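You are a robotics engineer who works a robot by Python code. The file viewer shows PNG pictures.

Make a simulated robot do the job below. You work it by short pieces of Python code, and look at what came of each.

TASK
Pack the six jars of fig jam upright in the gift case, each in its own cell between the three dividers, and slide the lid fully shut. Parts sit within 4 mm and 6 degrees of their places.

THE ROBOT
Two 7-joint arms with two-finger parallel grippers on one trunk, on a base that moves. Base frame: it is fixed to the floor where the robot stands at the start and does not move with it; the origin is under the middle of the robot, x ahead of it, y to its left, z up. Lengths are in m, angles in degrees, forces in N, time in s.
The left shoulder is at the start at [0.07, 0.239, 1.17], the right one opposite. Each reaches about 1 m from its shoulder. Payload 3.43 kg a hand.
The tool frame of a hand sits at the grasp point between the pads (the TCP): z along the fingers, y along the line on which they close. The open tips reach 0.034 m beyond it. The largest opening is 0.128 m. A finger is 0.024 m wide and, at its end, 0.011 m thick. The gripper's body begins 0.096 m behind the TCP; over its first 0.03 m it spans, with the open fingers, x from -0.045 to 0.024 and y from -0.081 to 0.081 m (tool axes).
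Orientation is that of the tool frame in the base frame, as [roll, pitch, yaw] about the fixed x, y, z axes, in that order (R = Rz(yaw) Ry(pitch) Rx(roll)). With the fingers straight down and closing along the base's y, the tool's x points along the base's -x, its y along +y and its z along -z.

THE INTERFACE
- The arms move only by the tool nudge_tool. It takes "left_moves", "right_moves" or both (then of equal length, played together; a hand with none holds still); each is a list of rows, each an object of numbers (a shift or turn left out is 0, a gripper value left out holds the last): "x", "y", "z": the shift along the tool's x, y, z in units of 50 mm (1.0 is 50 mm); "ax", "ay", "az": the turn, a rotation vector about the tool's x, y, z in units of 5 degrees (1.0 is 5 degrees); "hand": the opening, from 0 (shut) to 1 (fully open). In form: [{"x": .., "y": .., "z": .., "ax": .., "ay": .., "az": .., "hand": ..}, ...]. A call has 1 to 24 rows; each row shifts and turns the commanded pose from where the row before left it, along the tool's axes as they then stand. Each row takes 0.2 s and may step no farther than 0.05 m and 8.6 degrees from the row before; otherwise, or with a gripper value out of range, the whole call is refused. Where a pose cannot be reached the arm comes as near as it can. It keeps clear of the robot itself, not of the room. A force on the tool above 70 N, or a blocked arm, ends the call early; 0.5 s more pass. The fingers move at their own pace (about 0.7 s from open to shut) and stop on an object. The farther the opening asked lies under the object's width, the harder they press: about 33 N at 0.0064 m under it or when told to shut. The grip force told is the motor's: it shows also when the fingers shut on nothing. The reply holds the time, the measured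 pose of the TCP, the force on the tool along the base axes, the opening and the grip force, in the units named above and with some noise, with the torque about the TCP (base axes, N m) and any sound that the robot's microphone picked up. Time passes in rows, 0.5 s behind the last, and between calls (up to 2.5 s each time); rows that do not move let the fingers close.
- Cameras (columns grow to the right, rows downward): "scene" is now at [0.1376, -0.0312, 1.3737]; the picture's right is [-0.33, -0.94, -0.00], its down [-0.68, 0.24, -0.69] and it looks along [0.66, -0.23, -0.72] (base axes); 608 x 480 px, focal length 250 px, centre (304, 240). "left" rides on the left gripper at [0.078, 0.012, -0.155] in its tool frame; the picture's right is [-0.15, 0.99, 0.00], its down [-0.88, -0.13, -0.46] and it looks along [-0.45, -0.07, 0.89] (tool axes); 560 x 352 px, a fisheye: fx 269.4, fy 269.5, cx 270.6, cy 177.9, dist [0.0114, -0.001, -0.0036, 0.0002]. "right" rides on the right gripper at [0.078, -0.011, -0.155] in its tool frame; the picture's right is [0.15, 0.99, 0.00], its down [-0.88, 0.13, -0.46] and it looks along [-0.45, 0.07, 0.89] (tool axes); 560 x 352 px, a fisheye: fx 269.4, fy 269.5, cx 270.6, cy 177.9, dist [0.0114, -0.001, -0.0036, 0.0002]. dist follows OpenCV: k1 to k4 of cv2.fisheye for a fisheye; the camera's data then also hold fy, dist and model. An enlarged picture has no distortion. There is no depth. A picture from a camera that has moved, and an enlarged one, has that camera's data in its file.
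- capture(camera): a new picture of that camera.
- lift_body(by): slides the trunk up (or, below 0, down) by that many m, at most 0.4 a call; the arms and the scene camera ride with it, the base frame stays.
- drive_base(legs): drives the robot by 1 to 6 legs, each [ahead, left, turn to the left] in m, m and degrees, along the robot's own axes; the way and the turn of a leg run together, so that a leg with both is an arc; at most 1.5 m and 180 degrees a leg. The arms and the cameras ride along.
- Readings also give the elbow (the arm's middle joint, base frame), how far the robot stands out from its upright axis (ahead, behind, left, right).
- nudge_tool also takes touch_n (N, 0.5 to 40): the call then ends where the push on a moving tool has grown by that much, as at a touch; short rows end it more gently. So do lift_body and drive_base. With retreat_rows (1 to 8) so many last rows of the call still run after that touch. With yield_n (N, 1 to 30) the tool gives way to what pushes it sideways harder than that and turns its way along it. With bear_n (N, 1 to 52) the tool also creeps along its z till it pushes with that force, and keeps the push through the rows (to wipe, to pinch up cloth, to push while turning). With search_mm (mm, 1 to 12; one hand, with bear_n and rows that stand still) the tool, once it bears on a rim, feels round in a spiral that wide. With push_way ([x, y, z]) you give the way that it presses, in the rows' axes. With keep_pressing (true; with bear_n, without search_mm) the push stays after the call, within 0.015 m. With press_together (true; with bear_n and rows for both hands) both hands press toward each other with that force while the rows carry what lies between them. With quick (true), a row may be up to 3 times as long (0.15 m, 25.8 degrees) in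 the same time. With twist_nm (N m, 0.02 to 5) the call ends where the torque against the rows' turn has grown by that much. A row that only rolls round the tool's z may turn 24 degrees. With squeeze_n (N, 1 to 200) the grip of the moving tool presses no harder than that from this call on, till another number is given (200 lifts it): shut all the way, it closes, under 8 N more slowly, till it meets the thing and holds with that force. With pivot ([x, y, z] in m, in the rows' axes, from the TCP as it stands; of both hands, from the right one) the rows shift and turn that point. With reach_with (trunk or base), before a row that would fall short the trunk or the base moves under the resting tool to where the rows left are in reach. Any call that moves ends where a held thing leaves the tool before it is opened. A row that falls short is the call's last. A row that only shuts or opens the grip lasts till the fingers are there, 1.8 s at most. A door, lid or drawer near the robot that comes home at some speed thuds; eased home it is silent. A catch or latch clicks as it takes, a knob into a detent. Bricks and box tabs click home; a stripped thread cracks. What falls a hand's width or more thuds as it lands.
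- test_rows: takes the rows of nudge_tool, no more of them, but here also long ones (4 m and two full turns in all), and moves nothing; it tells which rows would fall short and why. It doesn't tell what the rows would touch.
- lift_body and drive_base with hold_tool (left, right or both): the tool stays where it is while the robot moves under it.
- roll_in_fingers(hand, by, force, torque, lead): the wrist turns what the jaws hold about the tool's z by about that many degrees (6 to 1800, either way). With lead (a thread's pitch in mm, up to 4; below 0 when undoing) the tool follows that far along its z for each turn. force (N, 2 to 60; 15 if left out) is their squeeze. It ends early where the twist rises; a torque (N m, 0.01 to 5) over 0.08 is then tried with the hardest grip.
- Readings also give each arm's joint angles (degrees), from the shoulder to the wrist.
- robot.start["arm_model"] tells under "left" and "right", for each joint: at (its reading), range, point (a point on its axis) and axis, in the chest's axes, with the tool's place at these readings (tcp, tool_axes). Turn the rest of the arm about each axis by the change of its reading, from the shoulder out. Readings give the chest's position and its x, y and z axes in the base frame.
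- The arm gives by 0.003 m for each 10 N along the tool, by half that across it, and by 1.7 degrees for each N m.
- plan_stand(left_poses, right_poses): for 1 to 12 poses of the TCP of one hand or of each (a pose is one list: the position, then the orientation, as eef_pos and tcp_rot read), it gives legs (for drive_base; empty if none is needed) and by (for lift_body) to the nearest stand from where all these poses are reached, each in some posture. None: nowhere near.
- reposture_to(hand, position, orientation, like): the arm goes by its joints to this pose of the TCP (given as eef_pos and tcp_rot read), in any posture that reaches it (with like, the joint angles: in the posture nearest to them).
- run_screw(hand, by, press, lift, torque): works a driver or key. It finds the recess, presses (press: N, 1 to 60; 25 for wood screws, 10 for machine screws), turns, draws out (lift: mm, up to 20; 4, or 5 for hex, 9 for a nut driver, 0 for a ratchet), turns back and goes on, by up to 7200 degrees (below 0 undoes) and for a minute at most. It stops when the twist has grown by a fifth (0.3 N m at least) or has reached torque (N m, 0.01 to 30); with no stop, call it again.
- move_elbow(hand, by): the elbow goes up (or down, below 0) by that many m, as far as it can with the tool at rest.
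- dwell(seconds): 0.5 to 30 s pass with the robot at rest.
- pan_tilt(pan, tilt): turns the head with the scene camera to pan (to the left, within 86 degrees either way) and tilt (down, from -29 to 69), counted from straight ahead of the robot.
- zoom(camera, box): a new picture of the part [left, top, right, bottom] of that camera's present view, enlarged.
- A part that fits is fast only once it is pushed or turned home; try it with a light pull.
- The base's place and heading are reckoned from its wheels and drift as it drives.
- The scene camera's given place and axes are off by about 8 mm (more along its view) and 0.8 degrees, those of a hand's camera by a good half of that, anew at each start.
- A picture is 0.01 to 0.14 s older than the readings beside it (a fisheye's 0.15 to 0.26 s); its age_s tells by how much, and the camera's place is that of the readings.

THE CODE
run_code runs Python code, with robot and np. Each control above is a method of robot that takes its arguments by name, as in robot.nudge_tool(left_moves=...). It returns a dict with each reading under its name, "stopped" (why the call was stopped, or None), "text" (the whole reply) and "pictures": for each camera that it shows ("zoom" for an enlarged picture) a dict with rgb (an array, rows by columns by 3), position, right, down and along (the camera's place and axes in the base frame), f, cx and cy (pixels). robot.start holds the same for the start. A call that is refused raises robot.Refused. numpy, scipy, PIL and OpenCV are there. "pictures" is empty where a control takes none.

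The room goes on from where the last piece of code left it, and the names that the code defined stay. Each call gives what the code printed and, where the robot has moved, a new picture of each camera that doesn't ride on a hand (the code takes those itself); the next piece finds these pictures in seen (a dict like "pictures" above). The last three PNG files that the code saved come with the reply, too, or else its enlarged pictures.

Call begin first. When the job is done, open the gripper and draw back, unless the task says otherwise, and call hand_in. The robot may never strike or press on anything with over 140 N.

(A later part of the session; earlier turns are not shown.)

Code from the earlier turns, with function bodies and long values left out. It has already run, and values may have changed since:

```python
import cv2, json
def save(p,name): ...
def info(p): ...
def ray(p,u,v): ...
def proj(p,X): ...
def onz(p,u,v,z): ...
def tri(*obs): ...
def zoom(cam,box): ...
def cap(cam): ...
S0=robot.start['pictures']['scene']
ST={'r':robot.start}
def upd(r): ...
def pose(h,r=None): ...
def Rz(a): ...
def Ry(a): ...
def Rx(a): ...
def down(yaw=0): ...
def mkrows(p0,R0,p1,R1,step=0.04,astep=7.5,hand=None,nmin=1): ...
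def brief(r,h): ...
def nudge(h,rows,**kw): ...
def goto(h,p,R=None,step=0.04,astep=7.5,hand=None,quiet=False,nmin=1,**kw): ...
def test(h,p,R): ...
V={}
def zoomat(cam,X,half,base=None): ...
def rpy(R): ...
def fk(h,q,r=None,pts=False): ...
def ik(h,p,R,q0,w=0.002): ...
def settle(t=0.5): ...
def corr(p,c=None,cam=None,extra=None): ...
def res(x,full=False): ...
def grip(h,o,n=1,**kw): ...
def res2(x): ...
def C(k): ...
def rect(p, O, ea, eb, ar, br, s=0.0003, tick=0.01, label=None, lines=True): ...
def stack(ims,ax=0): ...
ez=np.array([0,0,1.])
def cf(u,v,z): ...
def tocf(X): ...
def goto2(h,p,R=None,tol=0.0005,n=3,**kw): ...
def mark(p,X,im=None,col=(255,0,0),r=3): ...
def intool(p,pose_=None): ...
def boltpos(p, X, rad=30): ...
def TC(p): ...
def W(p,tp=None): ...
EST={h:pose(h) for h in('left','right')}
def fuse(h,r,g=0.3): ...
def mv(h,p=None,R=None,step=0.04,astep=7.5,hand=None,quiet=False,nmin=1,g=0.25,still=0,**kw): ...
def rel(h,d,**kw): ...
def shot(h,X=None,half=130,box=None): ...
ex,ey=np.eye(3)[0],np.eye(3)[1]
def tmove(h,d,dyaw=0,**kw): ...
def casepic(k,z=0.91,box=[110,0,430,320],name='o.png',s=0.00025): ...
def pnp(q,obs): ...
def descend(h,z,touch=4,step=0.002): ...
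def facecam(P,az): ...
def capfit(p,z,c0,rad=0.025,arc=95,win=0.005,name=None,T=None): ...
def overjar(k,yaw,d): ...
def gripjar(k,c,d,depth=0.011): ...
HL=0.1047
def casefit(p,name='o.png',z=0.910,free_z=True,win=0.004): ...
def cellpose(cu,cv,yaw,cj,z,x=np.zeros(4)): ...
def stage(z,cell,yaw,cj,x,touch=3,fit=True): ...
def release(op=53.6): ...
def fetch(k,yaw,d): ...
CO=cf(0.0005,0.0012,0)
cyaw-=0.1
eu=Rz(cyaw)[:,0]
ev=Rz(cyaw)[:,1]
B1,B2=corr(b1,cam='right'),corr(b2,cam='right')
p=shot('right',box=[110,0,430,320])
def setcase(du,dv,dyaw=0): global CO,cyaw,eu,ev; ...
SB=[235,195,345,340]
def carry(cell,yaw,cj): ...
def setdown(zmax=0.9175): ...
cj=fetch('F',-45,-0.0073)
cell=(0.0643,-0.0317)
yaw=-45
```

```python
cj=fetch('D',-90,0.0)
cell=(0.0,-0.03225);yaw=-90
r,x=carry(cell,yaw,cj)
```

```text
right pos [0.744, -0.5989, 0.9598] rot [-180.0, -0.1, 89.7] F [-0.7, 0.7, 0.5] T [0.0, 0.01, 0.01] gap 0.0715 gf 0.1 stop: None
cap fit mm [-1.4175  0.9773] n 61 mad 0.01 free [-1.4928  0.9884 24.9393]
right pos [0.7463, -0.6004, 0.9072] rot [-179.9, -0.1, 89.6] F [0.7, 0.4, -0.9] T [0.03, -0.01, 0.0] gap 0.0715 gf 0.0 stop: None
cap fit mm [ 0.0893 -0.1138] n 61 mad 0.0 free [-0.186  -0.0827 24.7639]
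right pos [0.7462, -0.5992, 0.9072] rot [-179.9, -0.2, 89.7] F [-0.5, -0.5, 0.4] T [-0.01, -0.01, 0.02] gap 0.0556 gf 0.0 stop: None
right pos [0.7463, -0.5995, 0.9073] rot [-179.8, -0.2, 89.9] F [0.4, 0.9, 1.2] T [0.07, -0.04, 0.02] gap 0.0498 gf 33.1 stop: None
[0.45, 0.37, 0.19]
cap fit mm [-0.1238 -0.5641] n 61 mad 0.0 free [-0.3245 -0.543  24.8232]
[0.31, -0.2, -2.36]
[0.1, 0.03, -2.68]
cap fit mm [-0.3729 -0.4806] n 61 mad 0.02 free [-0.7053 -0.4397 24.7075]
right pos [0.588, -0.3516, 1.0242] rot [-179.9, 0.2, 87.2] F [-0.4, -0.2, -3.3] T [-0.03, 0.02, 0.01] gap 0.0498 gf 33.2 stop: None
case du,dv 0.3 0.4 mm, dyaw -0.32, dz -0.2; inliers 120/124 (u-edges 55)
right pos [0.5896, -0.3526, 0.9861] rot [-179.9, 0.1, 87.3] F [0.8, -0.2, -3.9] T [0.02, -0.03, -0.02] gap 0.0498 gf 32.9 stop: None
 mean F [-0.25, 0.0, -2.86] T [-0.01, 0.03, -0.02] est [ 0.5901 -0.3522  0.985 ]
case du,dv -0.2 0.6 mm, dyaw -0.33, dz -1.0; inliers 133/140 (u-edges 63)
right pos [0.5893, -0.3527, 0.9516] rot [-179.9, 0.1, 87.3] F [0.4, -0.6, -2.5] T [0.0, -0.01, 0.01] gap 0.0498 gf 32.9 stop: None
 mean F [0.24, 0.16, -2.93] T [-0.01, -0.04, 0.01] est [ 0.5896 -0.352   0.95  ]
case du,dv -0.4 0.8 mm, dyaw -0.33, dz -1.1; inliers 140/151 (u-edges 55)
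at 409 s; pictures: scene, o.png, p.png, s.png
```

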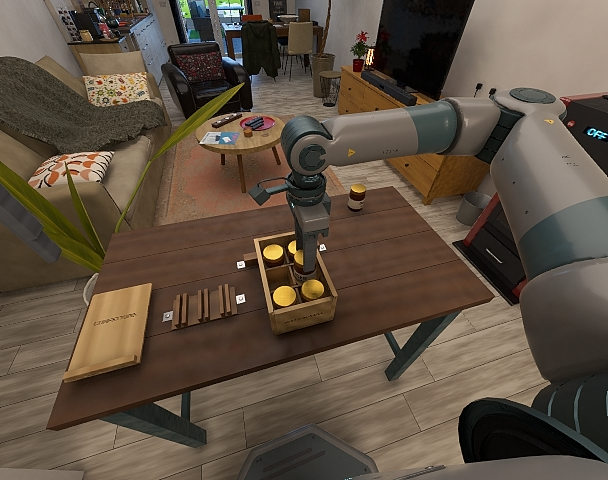

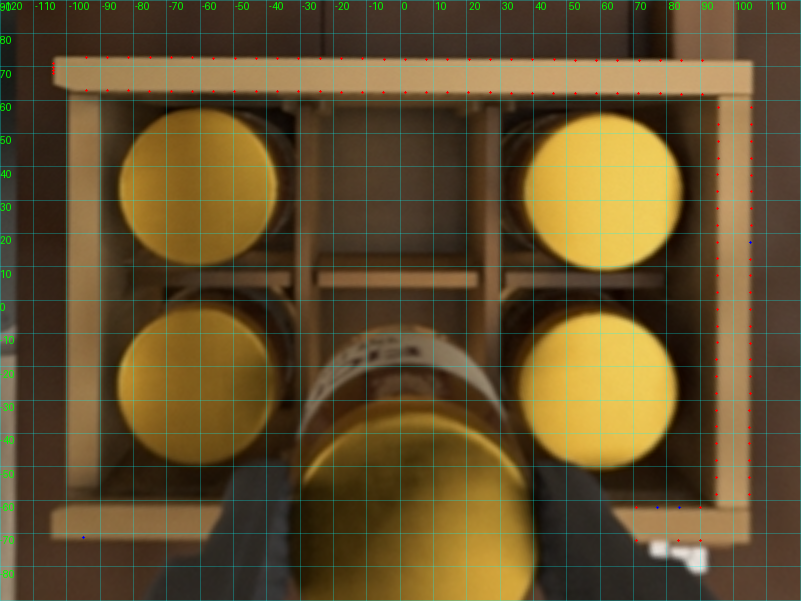

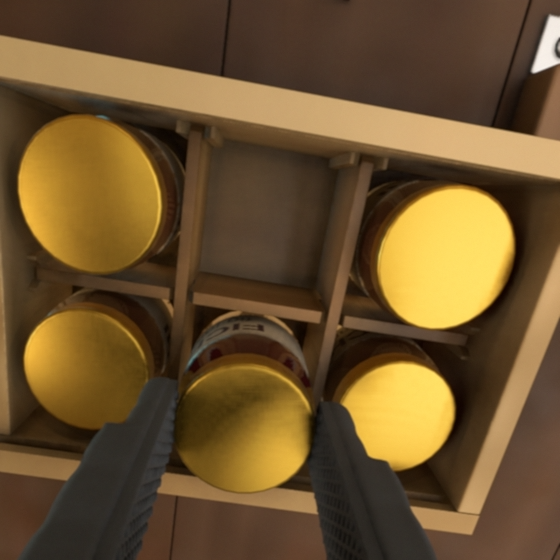

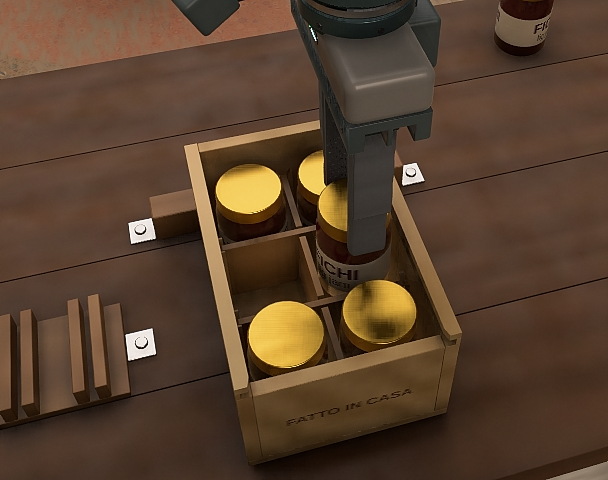

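```python
p=shot('right',box=[150,0,390,240])
zt=EST['right'][0][2]-0.8915
save(rect(TC(p),[0,0,zt],ey,ex,(-0.1,0.1),(0.04,-0.04),s=0.00018),'o.png')
```

```text
at 409 s; pictures: o.png
```

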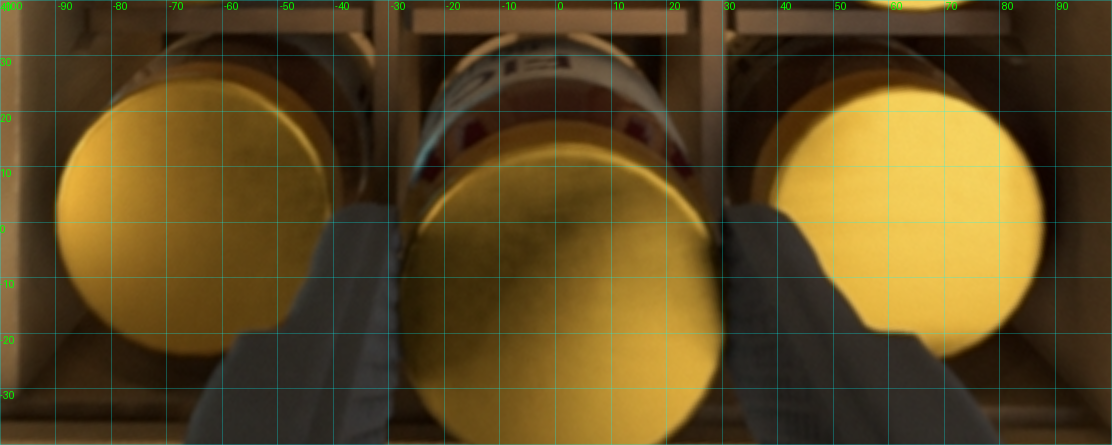

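```python
tmove('right',[0,-0.0005,0],g=0,quiet=True)
setdown()
```

```text
right pos [0.5881, -0.3521, 0.9162] rot [-179.9, 0.1, 87.2] F [-0.8, 0.1, -3.4] T [0.01, 0.01, 0.02] gap 0.0498 gf 32.8 stop: stopped in row 20 (right hand): the force on the tool changed by as much as was asked; the commanded pose now lies on the row's line, as far along as the tool got
 mean F [0.02, 0.27, -2.9] T [-0.01, 0.01, -0.02] est [ 0.5891 -0.352   0.9162]
[-0.54, 0.35, -2.0]
[-0.65, 0.19, -1.69]
[-0.3, -1.26, -0.21]
right pos [0.5896, -0.3536, 0.9144] rot [-179.9, -0.3, 87.3] F [0.4, 0.5, 0.4] T [0.0, 0.0, -0.01] gap 0.0537 gf 0.1 stop: None
[0.05, -0.17, 0.29]
right pos [0.5889, -0.3526, 0.955] rot [180.0, -0.3, 87.3] F [0.3, -0.1, 0.0] T [0.01, -0.02, 0.02] gap 0.0537 gf 0.0 stop: None
right pos [0.5883, -0.3526, 1.0197] rot [-179.9, -0.3, 87.3] F [0.1, -0.1, -0.1] T [-0.01, 0.02, -0.02] gap 0.0716 gf 0.0 stop: None
at 423 s; pictures: scene, p0.png, p.png, s.png
```

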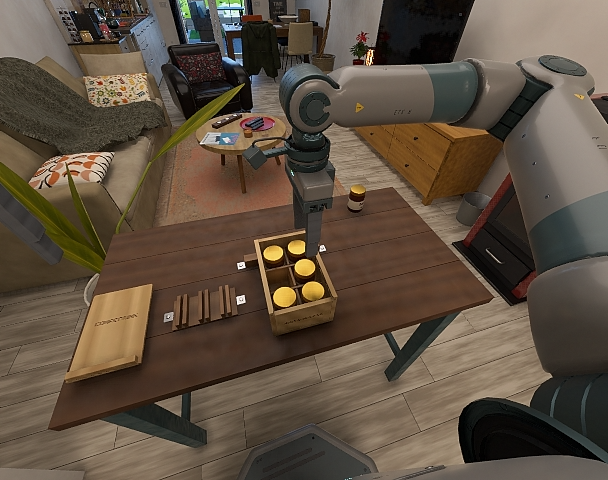

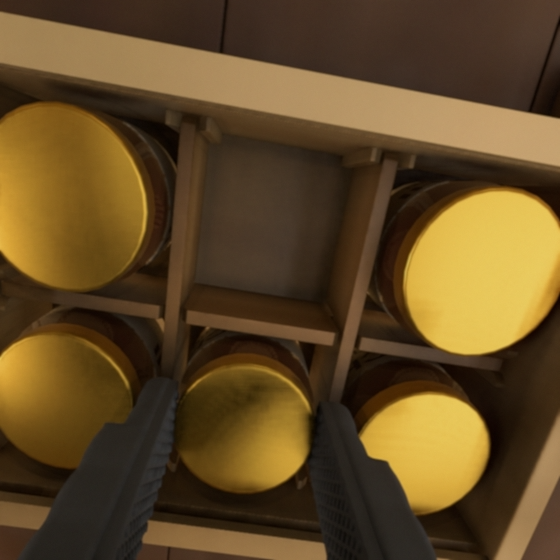

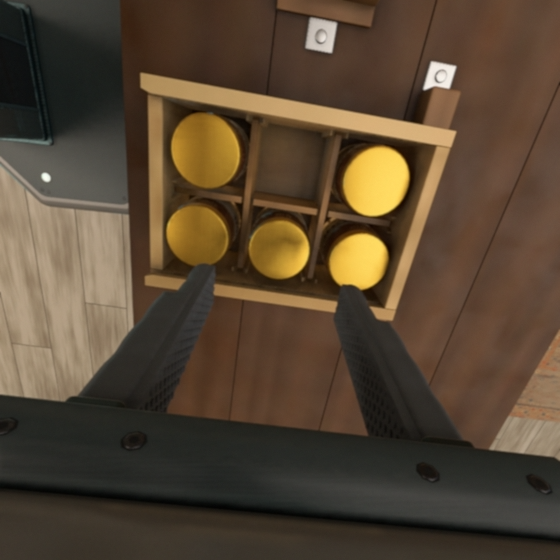

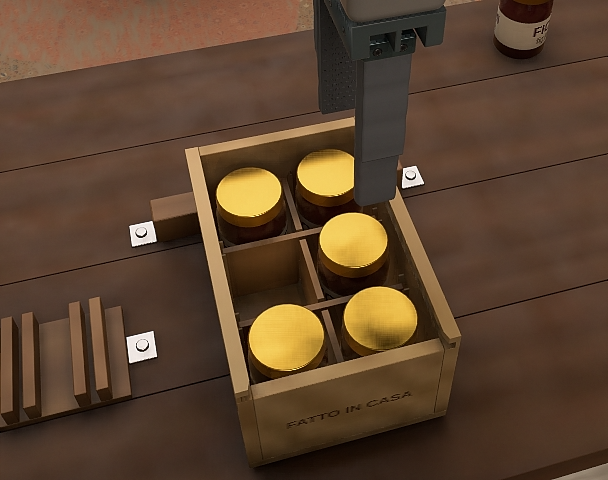

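```python
cj=fetch('E',-90,0.0)
cell=(0.0,0.03225);yaw=-90
r,x=carry(cell,yaw,cj)
p=shot('right',box=[150,0,390,240])
zt=EST['right'][0][2]-0.8915
save(rect(TC(p),[0,0,zt],ey,ex,(-0.1,0.1),(0.04,-0.04),s=0.00018),'o.png')
```

```text
right pos [0.8442, -0.6274, 0.9597] rot [179.7, 0.1, 90.1] F [-0.1, -0.4, -0.6] T [0.01, 0.0, 0.03] gap 0.0716 gf 0.1 stop: None
cap fit mm [-3.2925  1.8783] n 61 mad 0.1 free [-3.5466  1.9265 24.7905]
right pos [0.8486, -0.6315, 0.9071] rot [179.7, 0.0, 90.1] F [0.0, -0.8, -0.2] T [-0.04, 0.04, 0.0] gap 0.0716 gf 0.0 stop: None
cap fit mm [ 0.2424 -0.7504] n 61 mad 0.09 free [-0.3425 -0.6788 24.4945]
right pos [0.8479, -0.6332, 0.9073] rot [179.7, 0.0, 90.1] F [0.7, 0.0, -0.3] T [0.0, -0.05, -0.03] gap 0.0555 gf 0.0 stop: None
right pos [0.8478, -0.633, 0.9072] rot [179.8, 0.1, 90.1] F [-0.8, -0.1, 1.0] T [0.0, 0.0, 0.0] gap 0.0495 gf 32.5 stop: None
[0.05, -0.35, 0.35]
cap fit mm [ 0.8447 -0.5099] n 61 mad 0.09 free [ 0.2842 -0.4442 24.507 ]
[0.1, 0.29, -2.75]
[0.22, -0.11, -2.55]
cap fit mm [ 0.5789 -0.46  ] n 61 mad 0.02 free [ 0.1241 -0.3998 24.5983]
right pos [0.5924, -0.2873, 1.025] rot [-179.8, 0.1, 87.0] F [-0.8, -0.1, -2.9] T [0.03, 0.01, 0.01] gap 0.0495 gf 33.2 stop: None
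case du,dv 0.3 1.1 mm, dyaw -0.26, dz 0.4; inliers 130/140 (u-edges 44)
right pos [0.5944, -0.2885, 0.9851] rot [179.9, 0.3, 87.0] F [-0.2, -0.8, -3.2] T [0.02, -0.02, 0.01] gap 0.0495 gf 33.3 stop: None
 mean F [0.08, 0.0, -3.1] T [0.02, 0.02, -0.01] est [ 0.5935 -0.288   0.985 ]
case du,dv -0.9 1.3 mm, dyaw -0.07, dz -0.2; inliers 137/144 (u-edges 50)
right pos [0.5934, -0.2886, 0.9497] rot [179.9, 0.3, 87.0] F [0.6, -0.6, -3.3] T [0.02, -0.02, 0.01] gap 0.0495 gf 32.8 stop: None
 mean F [0.06, -0.19, -2.6] T [0.02, 0.0, 0.01] est [ 0.5922 -0.2877  0.95  ]
case du,dv -0.4 0.8 mm, dyaw -0.12, dz -0.4; inliers 131/137 (u-edges 44)
at 454 s; pictures: scene, p.png, s.png, o.png
```

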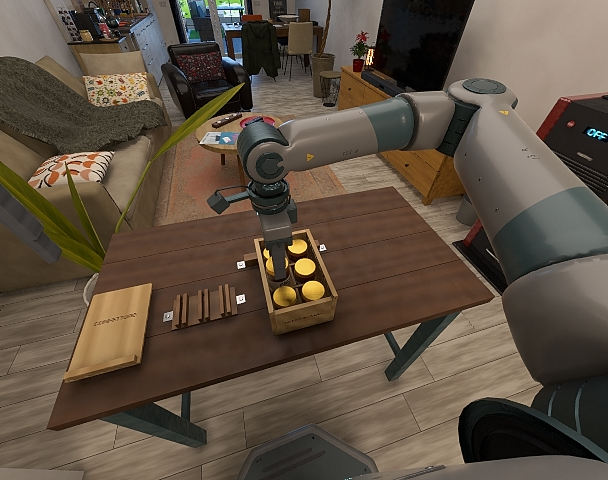

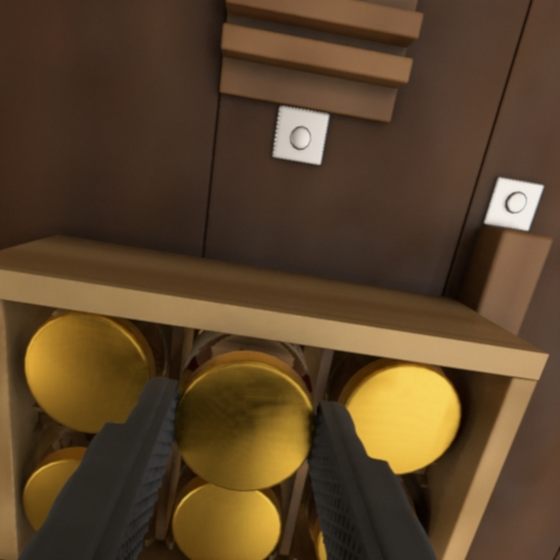

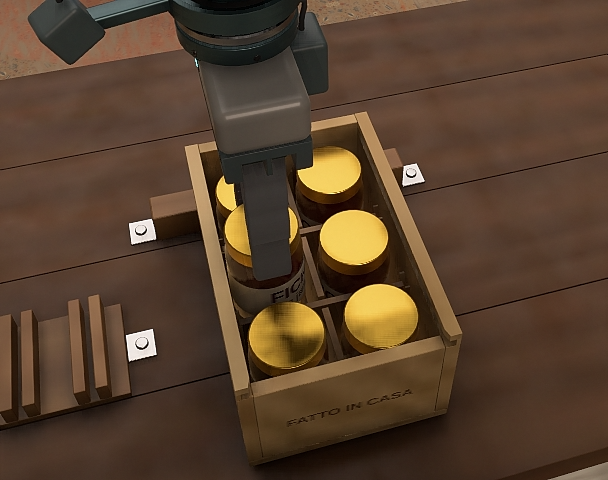

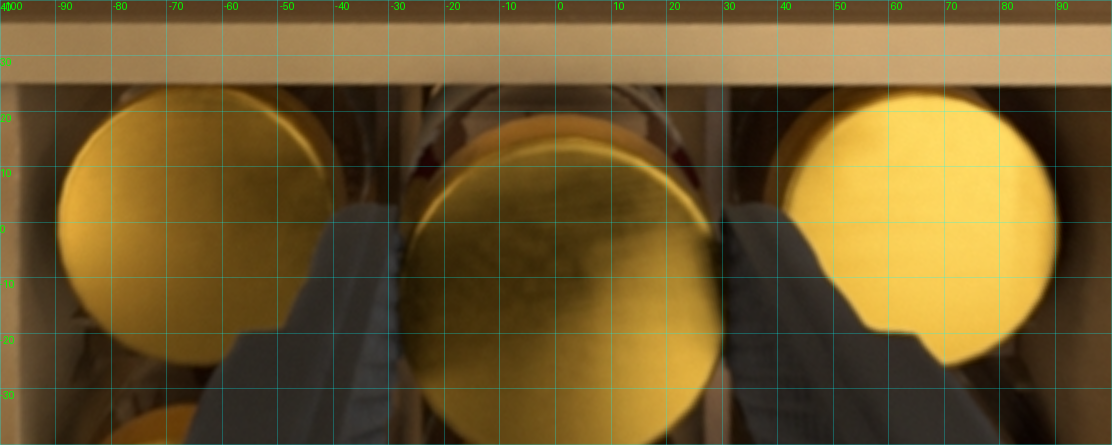

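```python
tmove('right',[0,0.0006,0],g=0,quiet=True)
setdown()
```

```text
right pos [0.5938, -0.289, 0.9161] rot [179.9, 0.3, 87.0] F [0.2, 1.0, -2.9] T [0.0, -0.03, -0.04] gap 0.05 gf 33.2 stop: stopped in row 20 (right hand): the force on the tool changed by as much as was asked; the commanded pose now lies on the row's line, as far along as the tool got
 mean F [-0.42, 0.22, -2.73] T [-0.02, 0.0, -0.02] est [ 0.5928 -0.2877  0.9161]
[-0.49, 0.28, -1.24]
[0.14, -0.48, -1.52]
[0.46, -0.95, 1.42]
right pos [0.5933, -0.2887, 0.9156] rot [-180.0, 0.3, 87.0] F [0.6, -0.5, -0.4] T [0.0, 0.03, 0.03] gap 0.0538 gf 0.0 stop: None
[0.49, -0.12, -0.59]
right pos [0.5931, -0.2889, 0.9544] rot [-180.0, 0.3, 87.0] F [0.5, -0.3, -0.7] T [-0.03, -0.02, -0.02] gap 0.0538 gf 0.1 stop: None
right pos [0.592, -0.2887, 1.0195] rot [179.9, -0.1, 87.0] F [-0.6, 0.0, 0.4] T [-0.03, -0.01, -0.01] gap 0.0716 gf 0.1 stop: None
at 469 s; pictures: scene, p0.png, p.png, s.png
```

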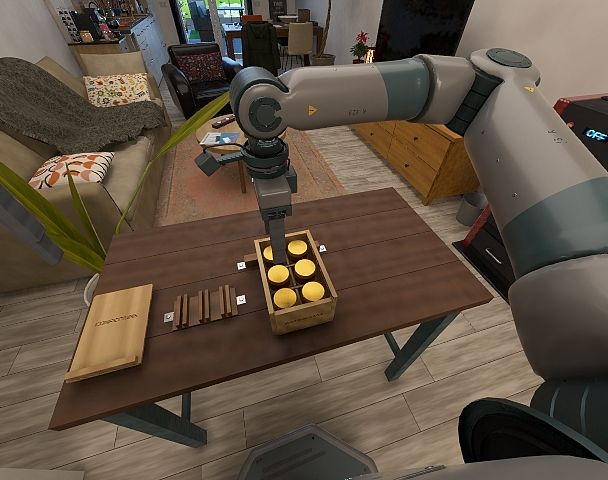

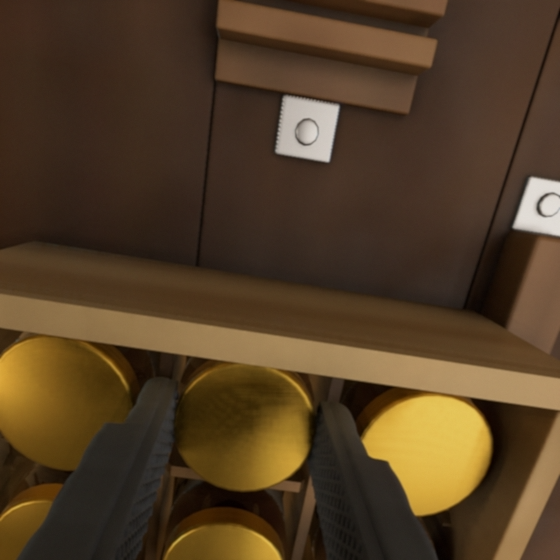

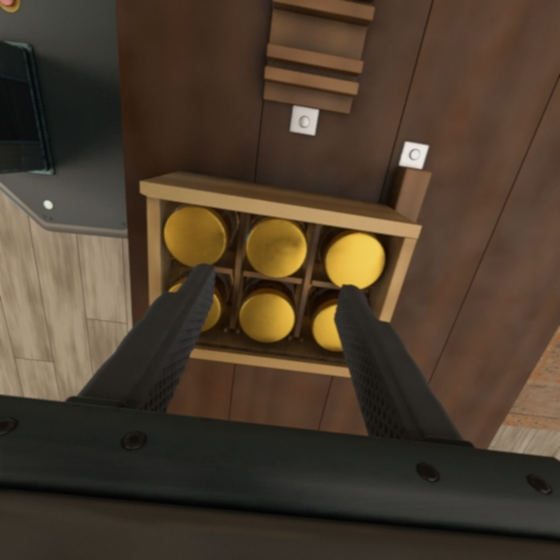

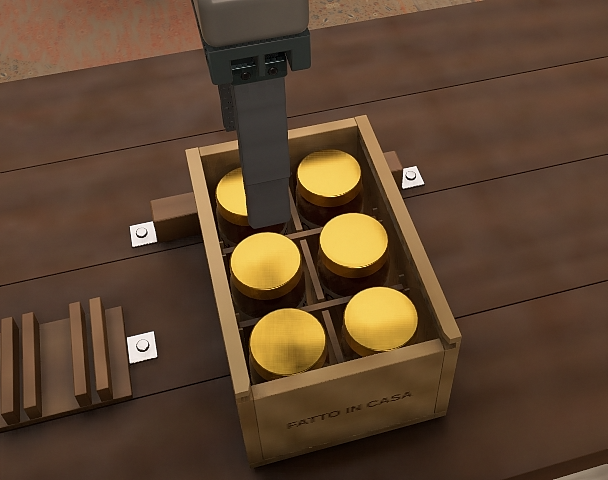

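```python
r=mv('right',[0.60,-0.45,1.08],down(-90),hand=0.5);settle()
z=zoom('scene',[262,280,345,340]);save(z,'s.png');V['s3']=z
print('toy',tri((B1,50,170),(B2,163,232)),onz(B1,50,170,0))
im=B1['rgb'].copy()
for Bk,nm in((B1,'r1.png'),(B2,'r2.png')):
    a=np.radians(np.arange(0,360,6));ring=np.c_[-0.13+0.33*np.cos(a),0.33*np.sin(a),0*a]
    save(cv2.resize(mark(Bk,ring,r=1),None,fx=1.6,fy=1.6),nm)
```

```text
right pos [0.6008, -0.4503, 1.0792] rot [-180.0, -0.1, 90.2] F [-0.1, -0.8, 0.1] T [0.0, -0.01, -0.02] gap 0.0639 gf 0.1 stop: None
toy (array([-0.9355,  1.548 , -0.1024]), [0.0489, 0.0489]) [-0.8745  1.4789  0.    ]
at 471 s; pictures: scene, s.png, r1.png, r2.png
```

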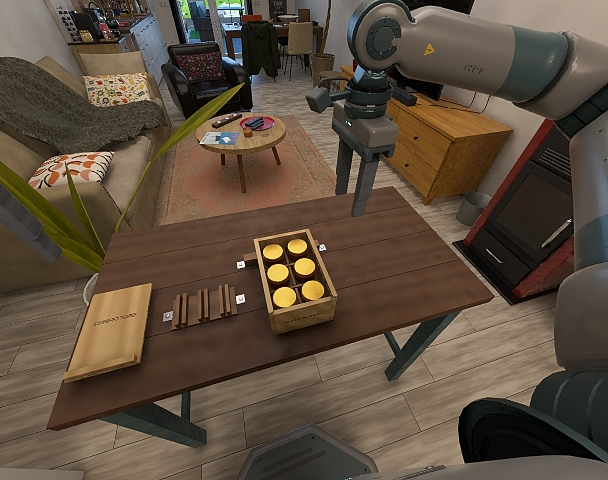

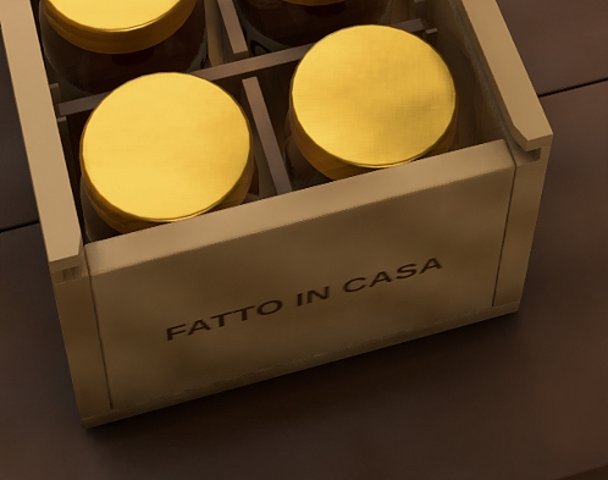

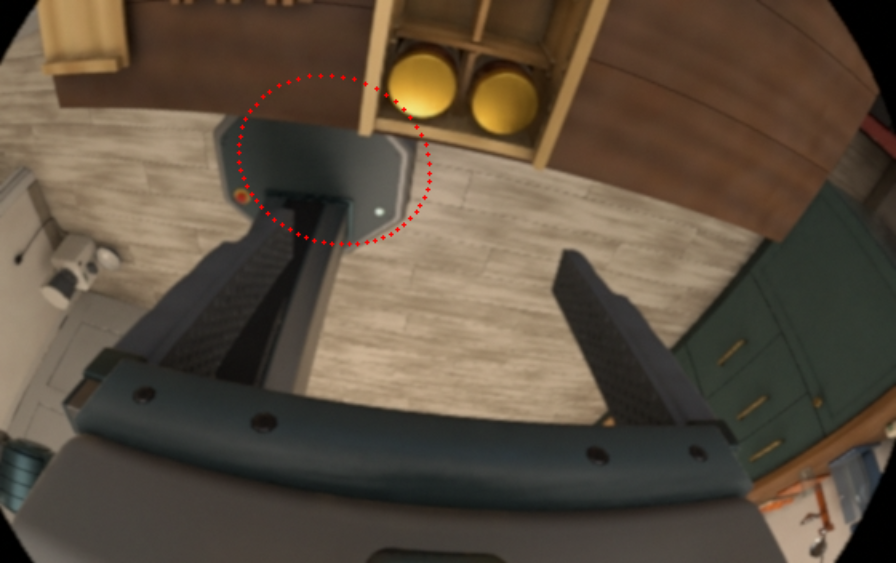

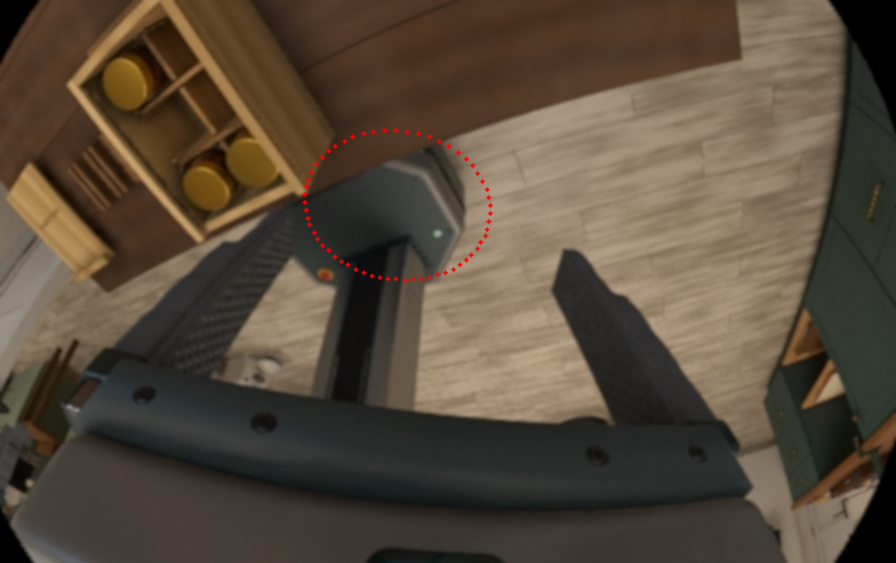

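```python
print('door corner',onz(S0,140,430,0),onz(S0,0,468,0))
rr=dict(ST['r']);keep=ST['r']
rr['chest position']=[-0.125,-0.06,1.17];ST['r']=rr
for p_,yaw in (([0.51,0.10,0.845],-90),([0.51,0.10,1.0],-90),([0.27,-0.305,0.94],-92),([0.27,-0.305,1.0],-92),([0.49,-0.315,0.94],-92)):
    q,e=ik('right',np.array(p_),down(yaw),np.array([100,40,-90,105,-70,90,0.]));print(p_,np.round(q),round(e,4),fk('right',q,pts=True)[2][3])
ST['r']=keep
```

```text
door corner [0.529  0.5987 0.    ] [ 0.5806  1.1235 -0.    ]
[0.51, 0.1, 0.845] [ 86.  -9. -98.  59. -90.  81. -22.] 0.0002 [ 0.3567 -0.1969  1.1331]
[0.51, 0.1, 1.0] [102.  -9. -99.  60. -74.  86. -23.] 0.0002 [ 0.3512 -0.1983  1.2496]
[0.27, -0.305, 0.94] [  99.   56. -100.  141.  -89.   84.   -4.] 0.0003 [ 0.2039 -0.6352  1.2077]
[0.27, -0.305, 1.0] [109.  56. -99. 140. -78.  86.  -5.] 0.0003 [ 0.1948 -0.6343  1.2525]
[0.49, -0.315, 0.94] [  99.   43. -102.   99.  -85.   83.  -33.] 0.0 [ 0.2705 -0.5695  1.2136]
at 471 s; pictures: none, as the robot has not moved
```

```python
r=upd(robot.drive_base(legs=[[-0.25,0.17,0]]));print(r['stopped'],r['robot x, y, heading'])
r=settle(1.0)
for h in EST: EST[h]=pose(h)
print(EST['left'][0],EST['right'][0])
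r=mv('right',cf(0.0,-0.05,1.03),down(-90),hand=1);settle(0.7)
p=shot('right',box=[110,0,430,320]);x=casefit(p,win=0.008)
V['packed']=p
r=upd(robot.pan_tilt(pan=-12,tilt=42))
```

```text
None [-0.1539, -0.0329, 0.0]
[0.3259 0.2707 1.1199] [ 0.3474 -0.2802  1.0793]
right pos [0.5863, -0.3707, 1.0293] rot [-179.6, -0.3, 90.2] F [0.4, -0.2, -0.3] T [0.02, -0.01, 0.0] gap 0.1278 gf 0.0 stop: None
case du,dv -1.6 0.7 mm, dyaw -0.30, dz 0.4; inliers 168/184 (u-edges 54)
at 478 s; pictures: scene, o.png
```

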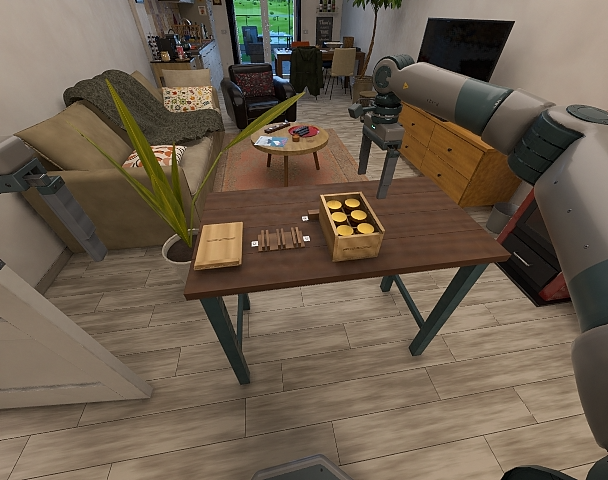

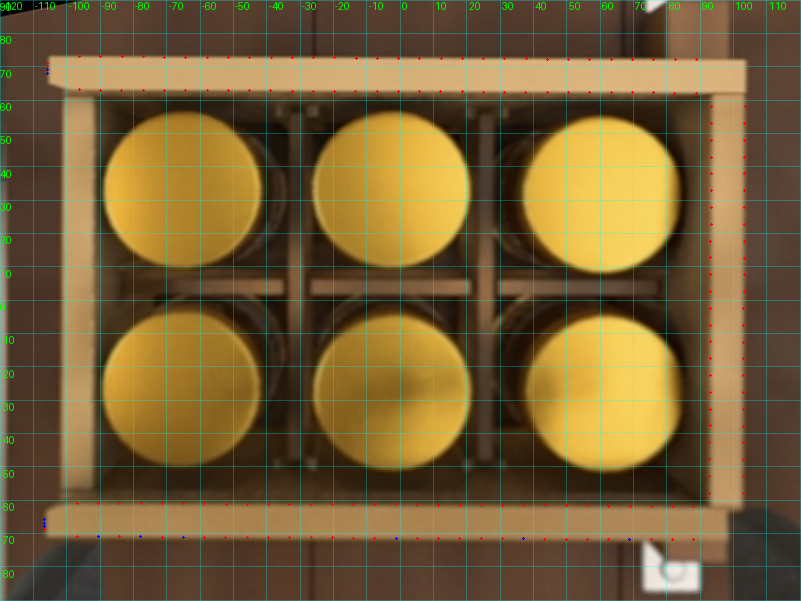

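```python
setcase(-0.0016,0.0007,-0.2)
Rt=down(cyaw)@Ry(-35); print(Rt[:,2])
r=mv('right',cf(-0.15,0.01,1.03),Rt,hand=0,step=0.03)
r=mv('right',cf(-0.15,0.01,0.93),Rt,step=0.02);settle(0.8)
p=shot('right',cf(-0.105,0,0.9),half=110);V['front']=p;save(p,'p.png');x=casefit(p,name=None)
ims=[]
for v in (0.065,-0.065):
    q=shot('right',cf(-0.105,v,0.9),half=30);V['front%d'%(v>0)]=q
    ims.append(rect(W(q),cf(-HL+x[0],x[1],x[3]),ev,ez,(v+0.02,v-0.02),(0.92,0.885),s=0.00007,tick=0.005))
save(stack(ims,1),'o.png')
```

```text
[ 0.5728 -0.0305 -0.8192]
right pos [0.4396, -0.3027, 1.0291] rot [179.7, 35.2, 176.8] F [0.3, -0.1, 0.1] T [-0.03, -0.01, 0.02] gap 0.0001 gf 25.7 stop: None
right pos [0.439, -0.3027, 0.9319] rot [179.7, 35.1, 176.8] F [-0.8, -0.7, -0.2] T [0.0, 0.01, 0.02] gap 0.0001 gf 25.3 stop: None
case du,dv -0.6 -1.5 mm, dyaw 0.18, dz -1.2; inliers 102/102 (u-edges 16)
at 484 s; pictures: scene, p.png, o.png
```

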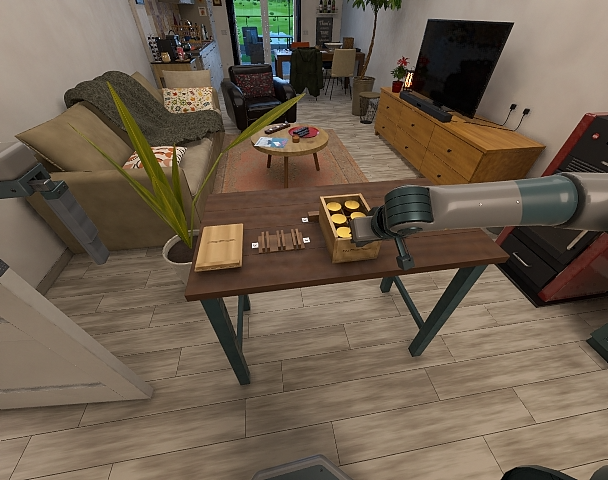

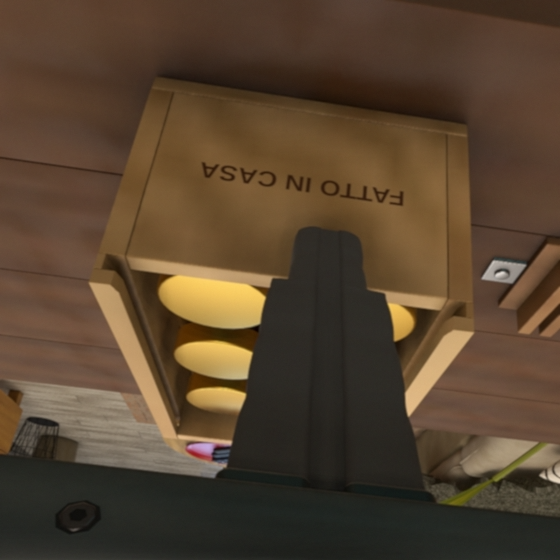

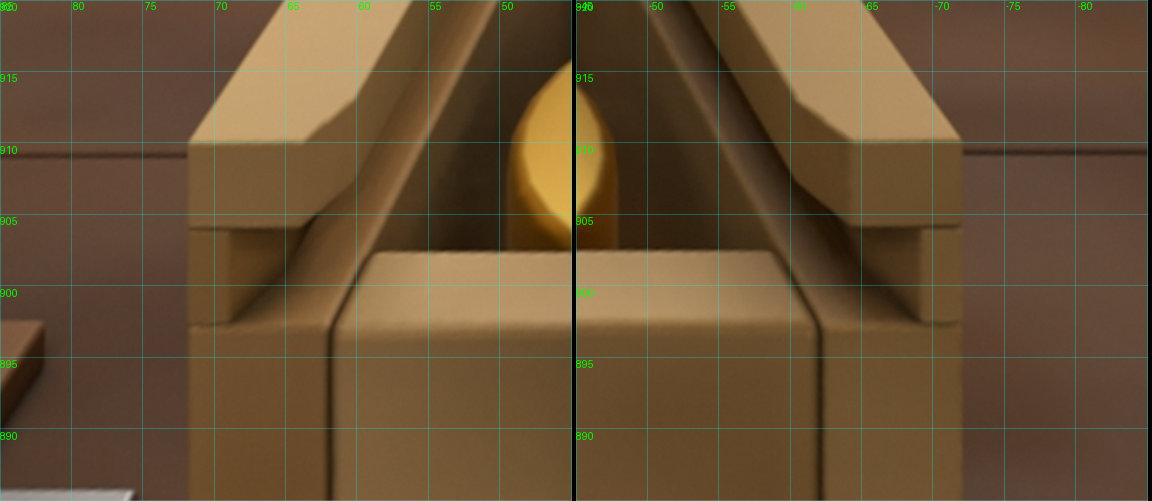

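```python
r=mv('right',cf(-0.15,0.01,1.03),Rt,step=0.02)
r=mv('right',[0.50,-0.10,1.03],down(-90),hand=1,step=0.03)
r=mv('right',[0.55,0.02,1.0],down(-90),step=0.03);settle(0.8)
print(ST['r']['right_joint angles'])
V['l1']=shot('right',box=[130,0,430,300]);save(V['l1'],'l1.png')
r=mv('right',[0.52,0.08,0.97],down(0),step=0.03);settle(0.8)
print(ST['r']['right_joint angles'])
V['l2']=shot('right',box=[130,0,410,280]);save(V['l2'],'l2.png')
```

```text
right pos [0.4417, -0.3023, 1.0312] rot [179.7, 35.1, 176.8] F [0.2, -0.1, 0.7] T [0.02, 0.0, 0.01] gap 0.0001 gf 25.2 stop: None
right pos [0.5011, -0.1003, 1.0298] rot [-180.0, 0.2, 90.2] F [1.3, 0.3, 0.1] T [0.01, 0.0, -0.01] gap 0.1276 gf 0.1 stop: None
right pos [0.5514, 0.0184, 0.9984] rot [-179.7, 0.3, 89.7] F [-0.5, -0.3, -0.3] T [0.03, 0.0, 0.02] gap 0.1276 gf 0.1 stop: None
[94.7, 1.7, -87.5, 60.2, -87.4, 94.6, -31.2]
right pos [0.5219, 0.0799, 0.9695] rot [179.9, 0.0, 180.0] F [-0.4, 0.6, -0.1] T [-0.02, -0.01, 0.02] gap 0.1276 gf 0.0 stop: None
[92.3, -3.5, -87.8, 61.0, -89.0, 92.6, -115.5]
at 496 s; pictures: scene, l1.png, l2.png
```

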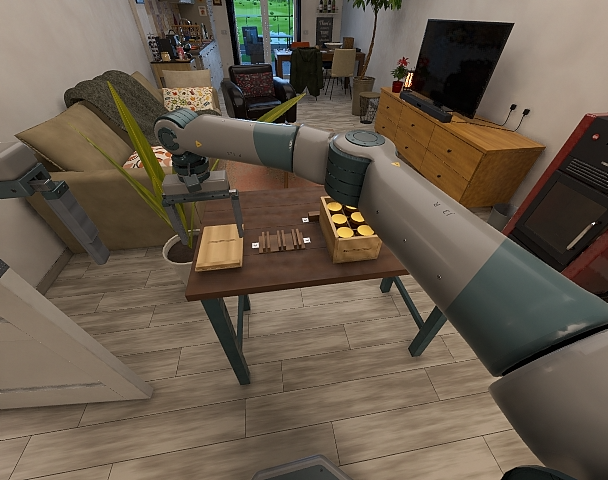

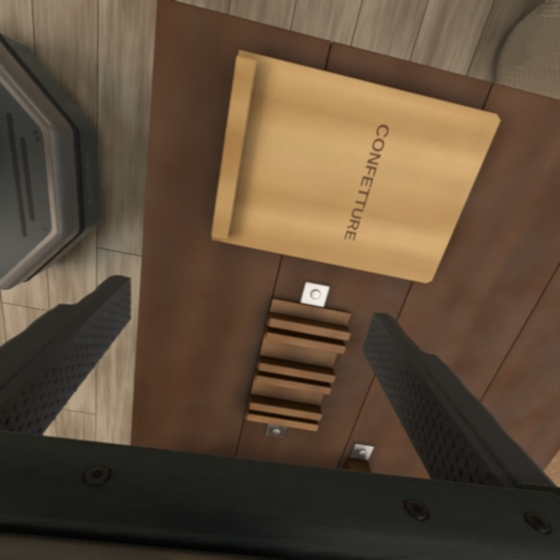

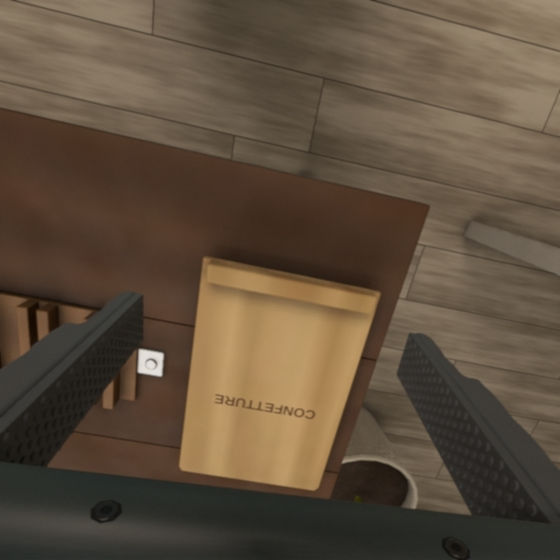

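```python
A1,A2=W(V['l1']),W(V['l2'])
LC={}
for n,a,b in(('nl',(238,51),(381,293)),('nr',(211,240),(204,257)),('fl',(500,117),(319,489)),('fr',(431,282),(180,469)),('bolt',(315,294),(151,364))):
    LC[n],e=tri((A1,*a),(A2,*b));print(n,LC[n],e)
lc=np.mean([LC[n] for n in('nl','nr','fl','fr')],0);d=LC['fl']+LC['fr']-LC['nl']-LC['nr'];lyaw=np.degrees(np.arctan2(d[1],d[0]));print(lc,lyaw)
la,lb=Rz(lyaw)[:,0],Rz(lyaw)[:,1]
q1=shot('right',(LC['nl']+LC['nr'])/2,half=55);save(q1,'q1.png');V['l3']=q1
save(stack([rect(A,lc,la,lb,(-0.115,0.115),(0.08,-0.08),s=0.0004) for A in(A1,A2)],1),'o.png')
save(zoom('scene',[185,215,255,280]),'s.png')
```

```text
nl [0.519  0.1569 0.8305] [0.0004, 0.0004]
nr [0.5123 0.0263 0.8305] [0.0001, 0.0001]
fl [0.7181 0.1484 0.8248] [0.0006, 0.0006]
fr [0.7134 0.0163 0.8238] [0.0007, 0.0007]
bolt [ 0.6146 -0.0154  0.8086] [0.0007, 0.0007]
[0.6157 0.087  0.8274] -2.6524090639581535
at 496 s; pictures: q1.png, o.png, s.png
```

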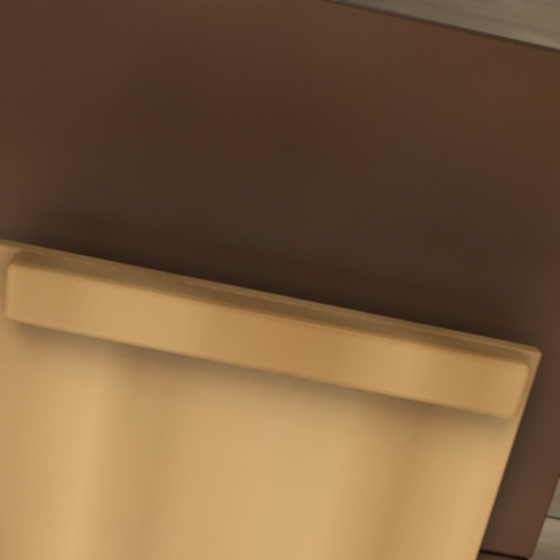

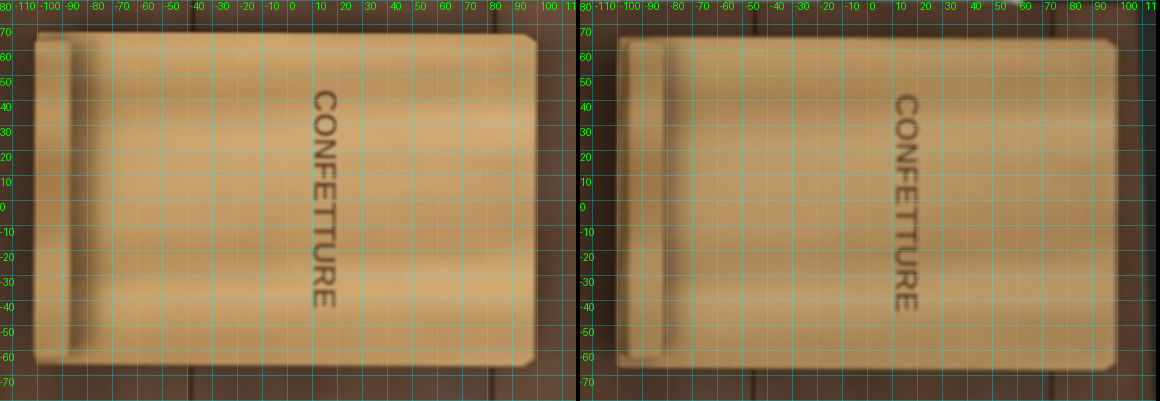

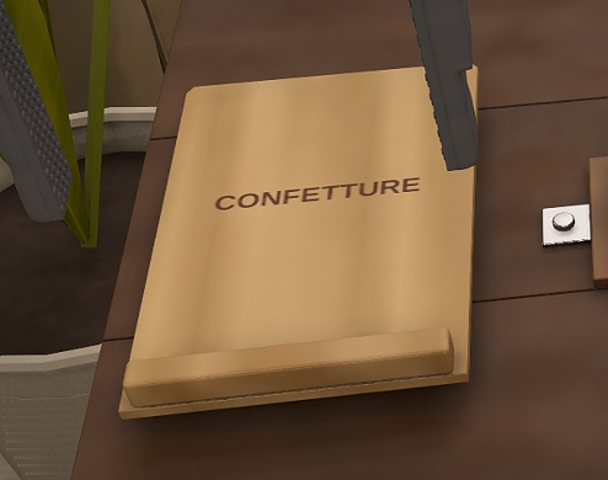

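```python
lyaw=-2.85;la,lb=Rz(lyaw)[:,0],Rz(lyaw)[:,1]
Rt=down(lyaw)@Ry(-50)
test('right',np.array([0.45,0.10,0.88]),Rt)
r=mv('right',[0.46,0.10,0.97],Rt,step=0.02)
r=mv('right',[0.45,0.10,0.885],Rt,step=0.015,touch_n=5);settle(0.8)
V['l4']=shot('right',(LC['nl']+LC['nr'])/2,half=100);save(V['l4'],'q1.png')
A4=W(V['l4'])
save(rect(A4,[lc[0],lc[1],0]-0.1*la,lb,ez,(0.08,-0.08),(0.86,0.79),s=0.00014,tick=0.005),'o.png')
```

```text
every row is in reach
right pos [0.46, 0.1, 0.9684] rot [179.9, 50.2, 177.1] F [0.1, 0.0, 0.1] T [0.01, 0.02, 0.0] gap 0.1276 gf 0.0 stop: None
right pos [0.4502, 0.0993, 0.8838] rot [-180.0, 50.2, 177.1] F [0.1, 0.3, -0.5] T [-0.01, -0.01, -0.04] gap 0.1276 gf 0.1 stop: None
at 503 s; pictures: scene, q1.png, o.png
```

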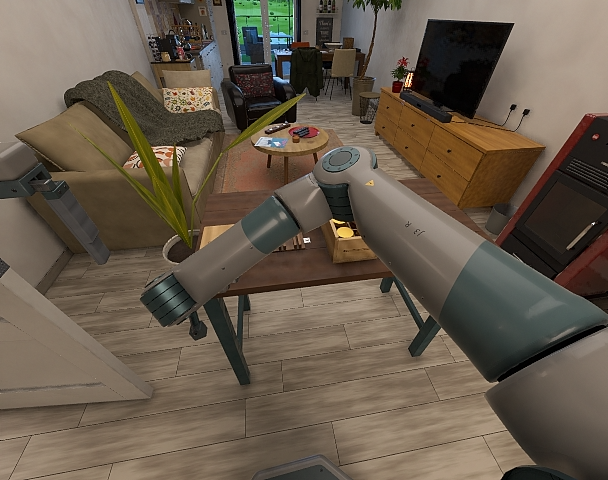

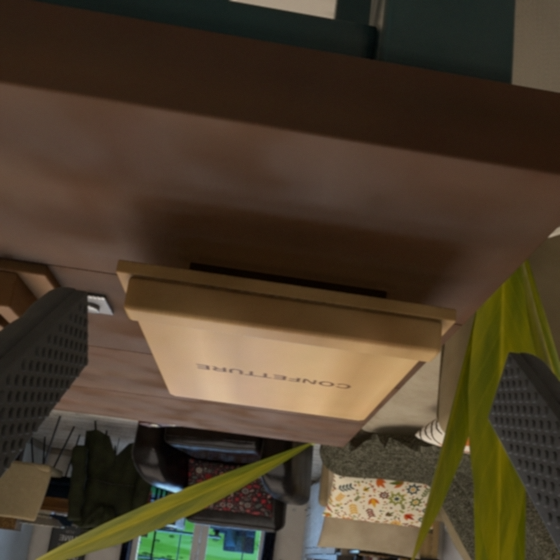

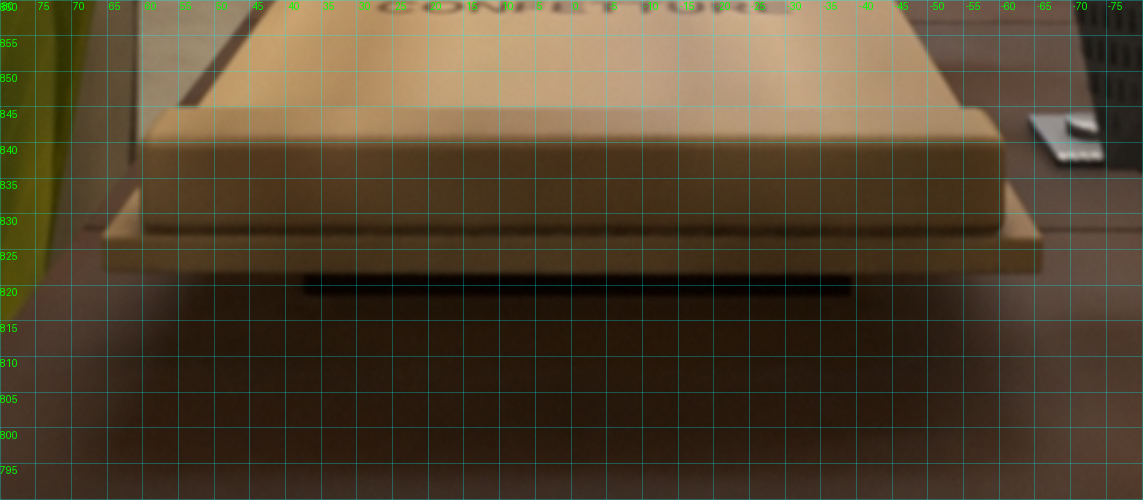

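```python
r=mv('right',[0.46,0.10,0.97],Rt,step=0.02)
bc=np.array([lc[0],lc[1],0])-0.093*la
r=mv('right',bc+[0,0,0.97],down(lyaw-90),hand=0.3,step=0.02)
r=mv('right',bc+[0,0,0.895],down(lyaw-90),step=0.015);settle(0.8)
p=shot('right',box=[170,0,500,330]);V['l5']=p;save(p,'p.png')
zt=EST['right'][0][2]
save(stack([rect(TC(p),[0,0,zt-0.826],ey,ex,(-0.03,0.21),(0.08,-0.08),s=0.00025),rect(TC(p),[0,0,zt-0.8395],ey,ex,(-0.03,0.03),(0.08,-0.08),s=0.00025)],1),'o.png')
```

```text
right pos [0.4595, 0.0989, 0.9702] rot [-180.0, 50.0, 177.2] F [-0.4, -0.2, 0.3] T [-0.05, 0.01, -0.01] gap 0.1276 gf 0.0 stop: None
right pos [0.5231, 0.0915, 0.9701] rot [-179.8, 0.0, 87.2] F [-0.7, -0.1, 1.2] T [-0.02, -0.01, -0.02] gap 0.0388 gf 0.1 stop: None
right pos [0.5221, 0.0921, 0.8944] rot [-179.9, 0.0, 87.2] F [0.8, 0.5, 0.1] T [0.0, 0.01, 0.01] gap 0.0388 gf 0.1 stop: None
at 510 s; pictures: scene, p.png, o.png
```

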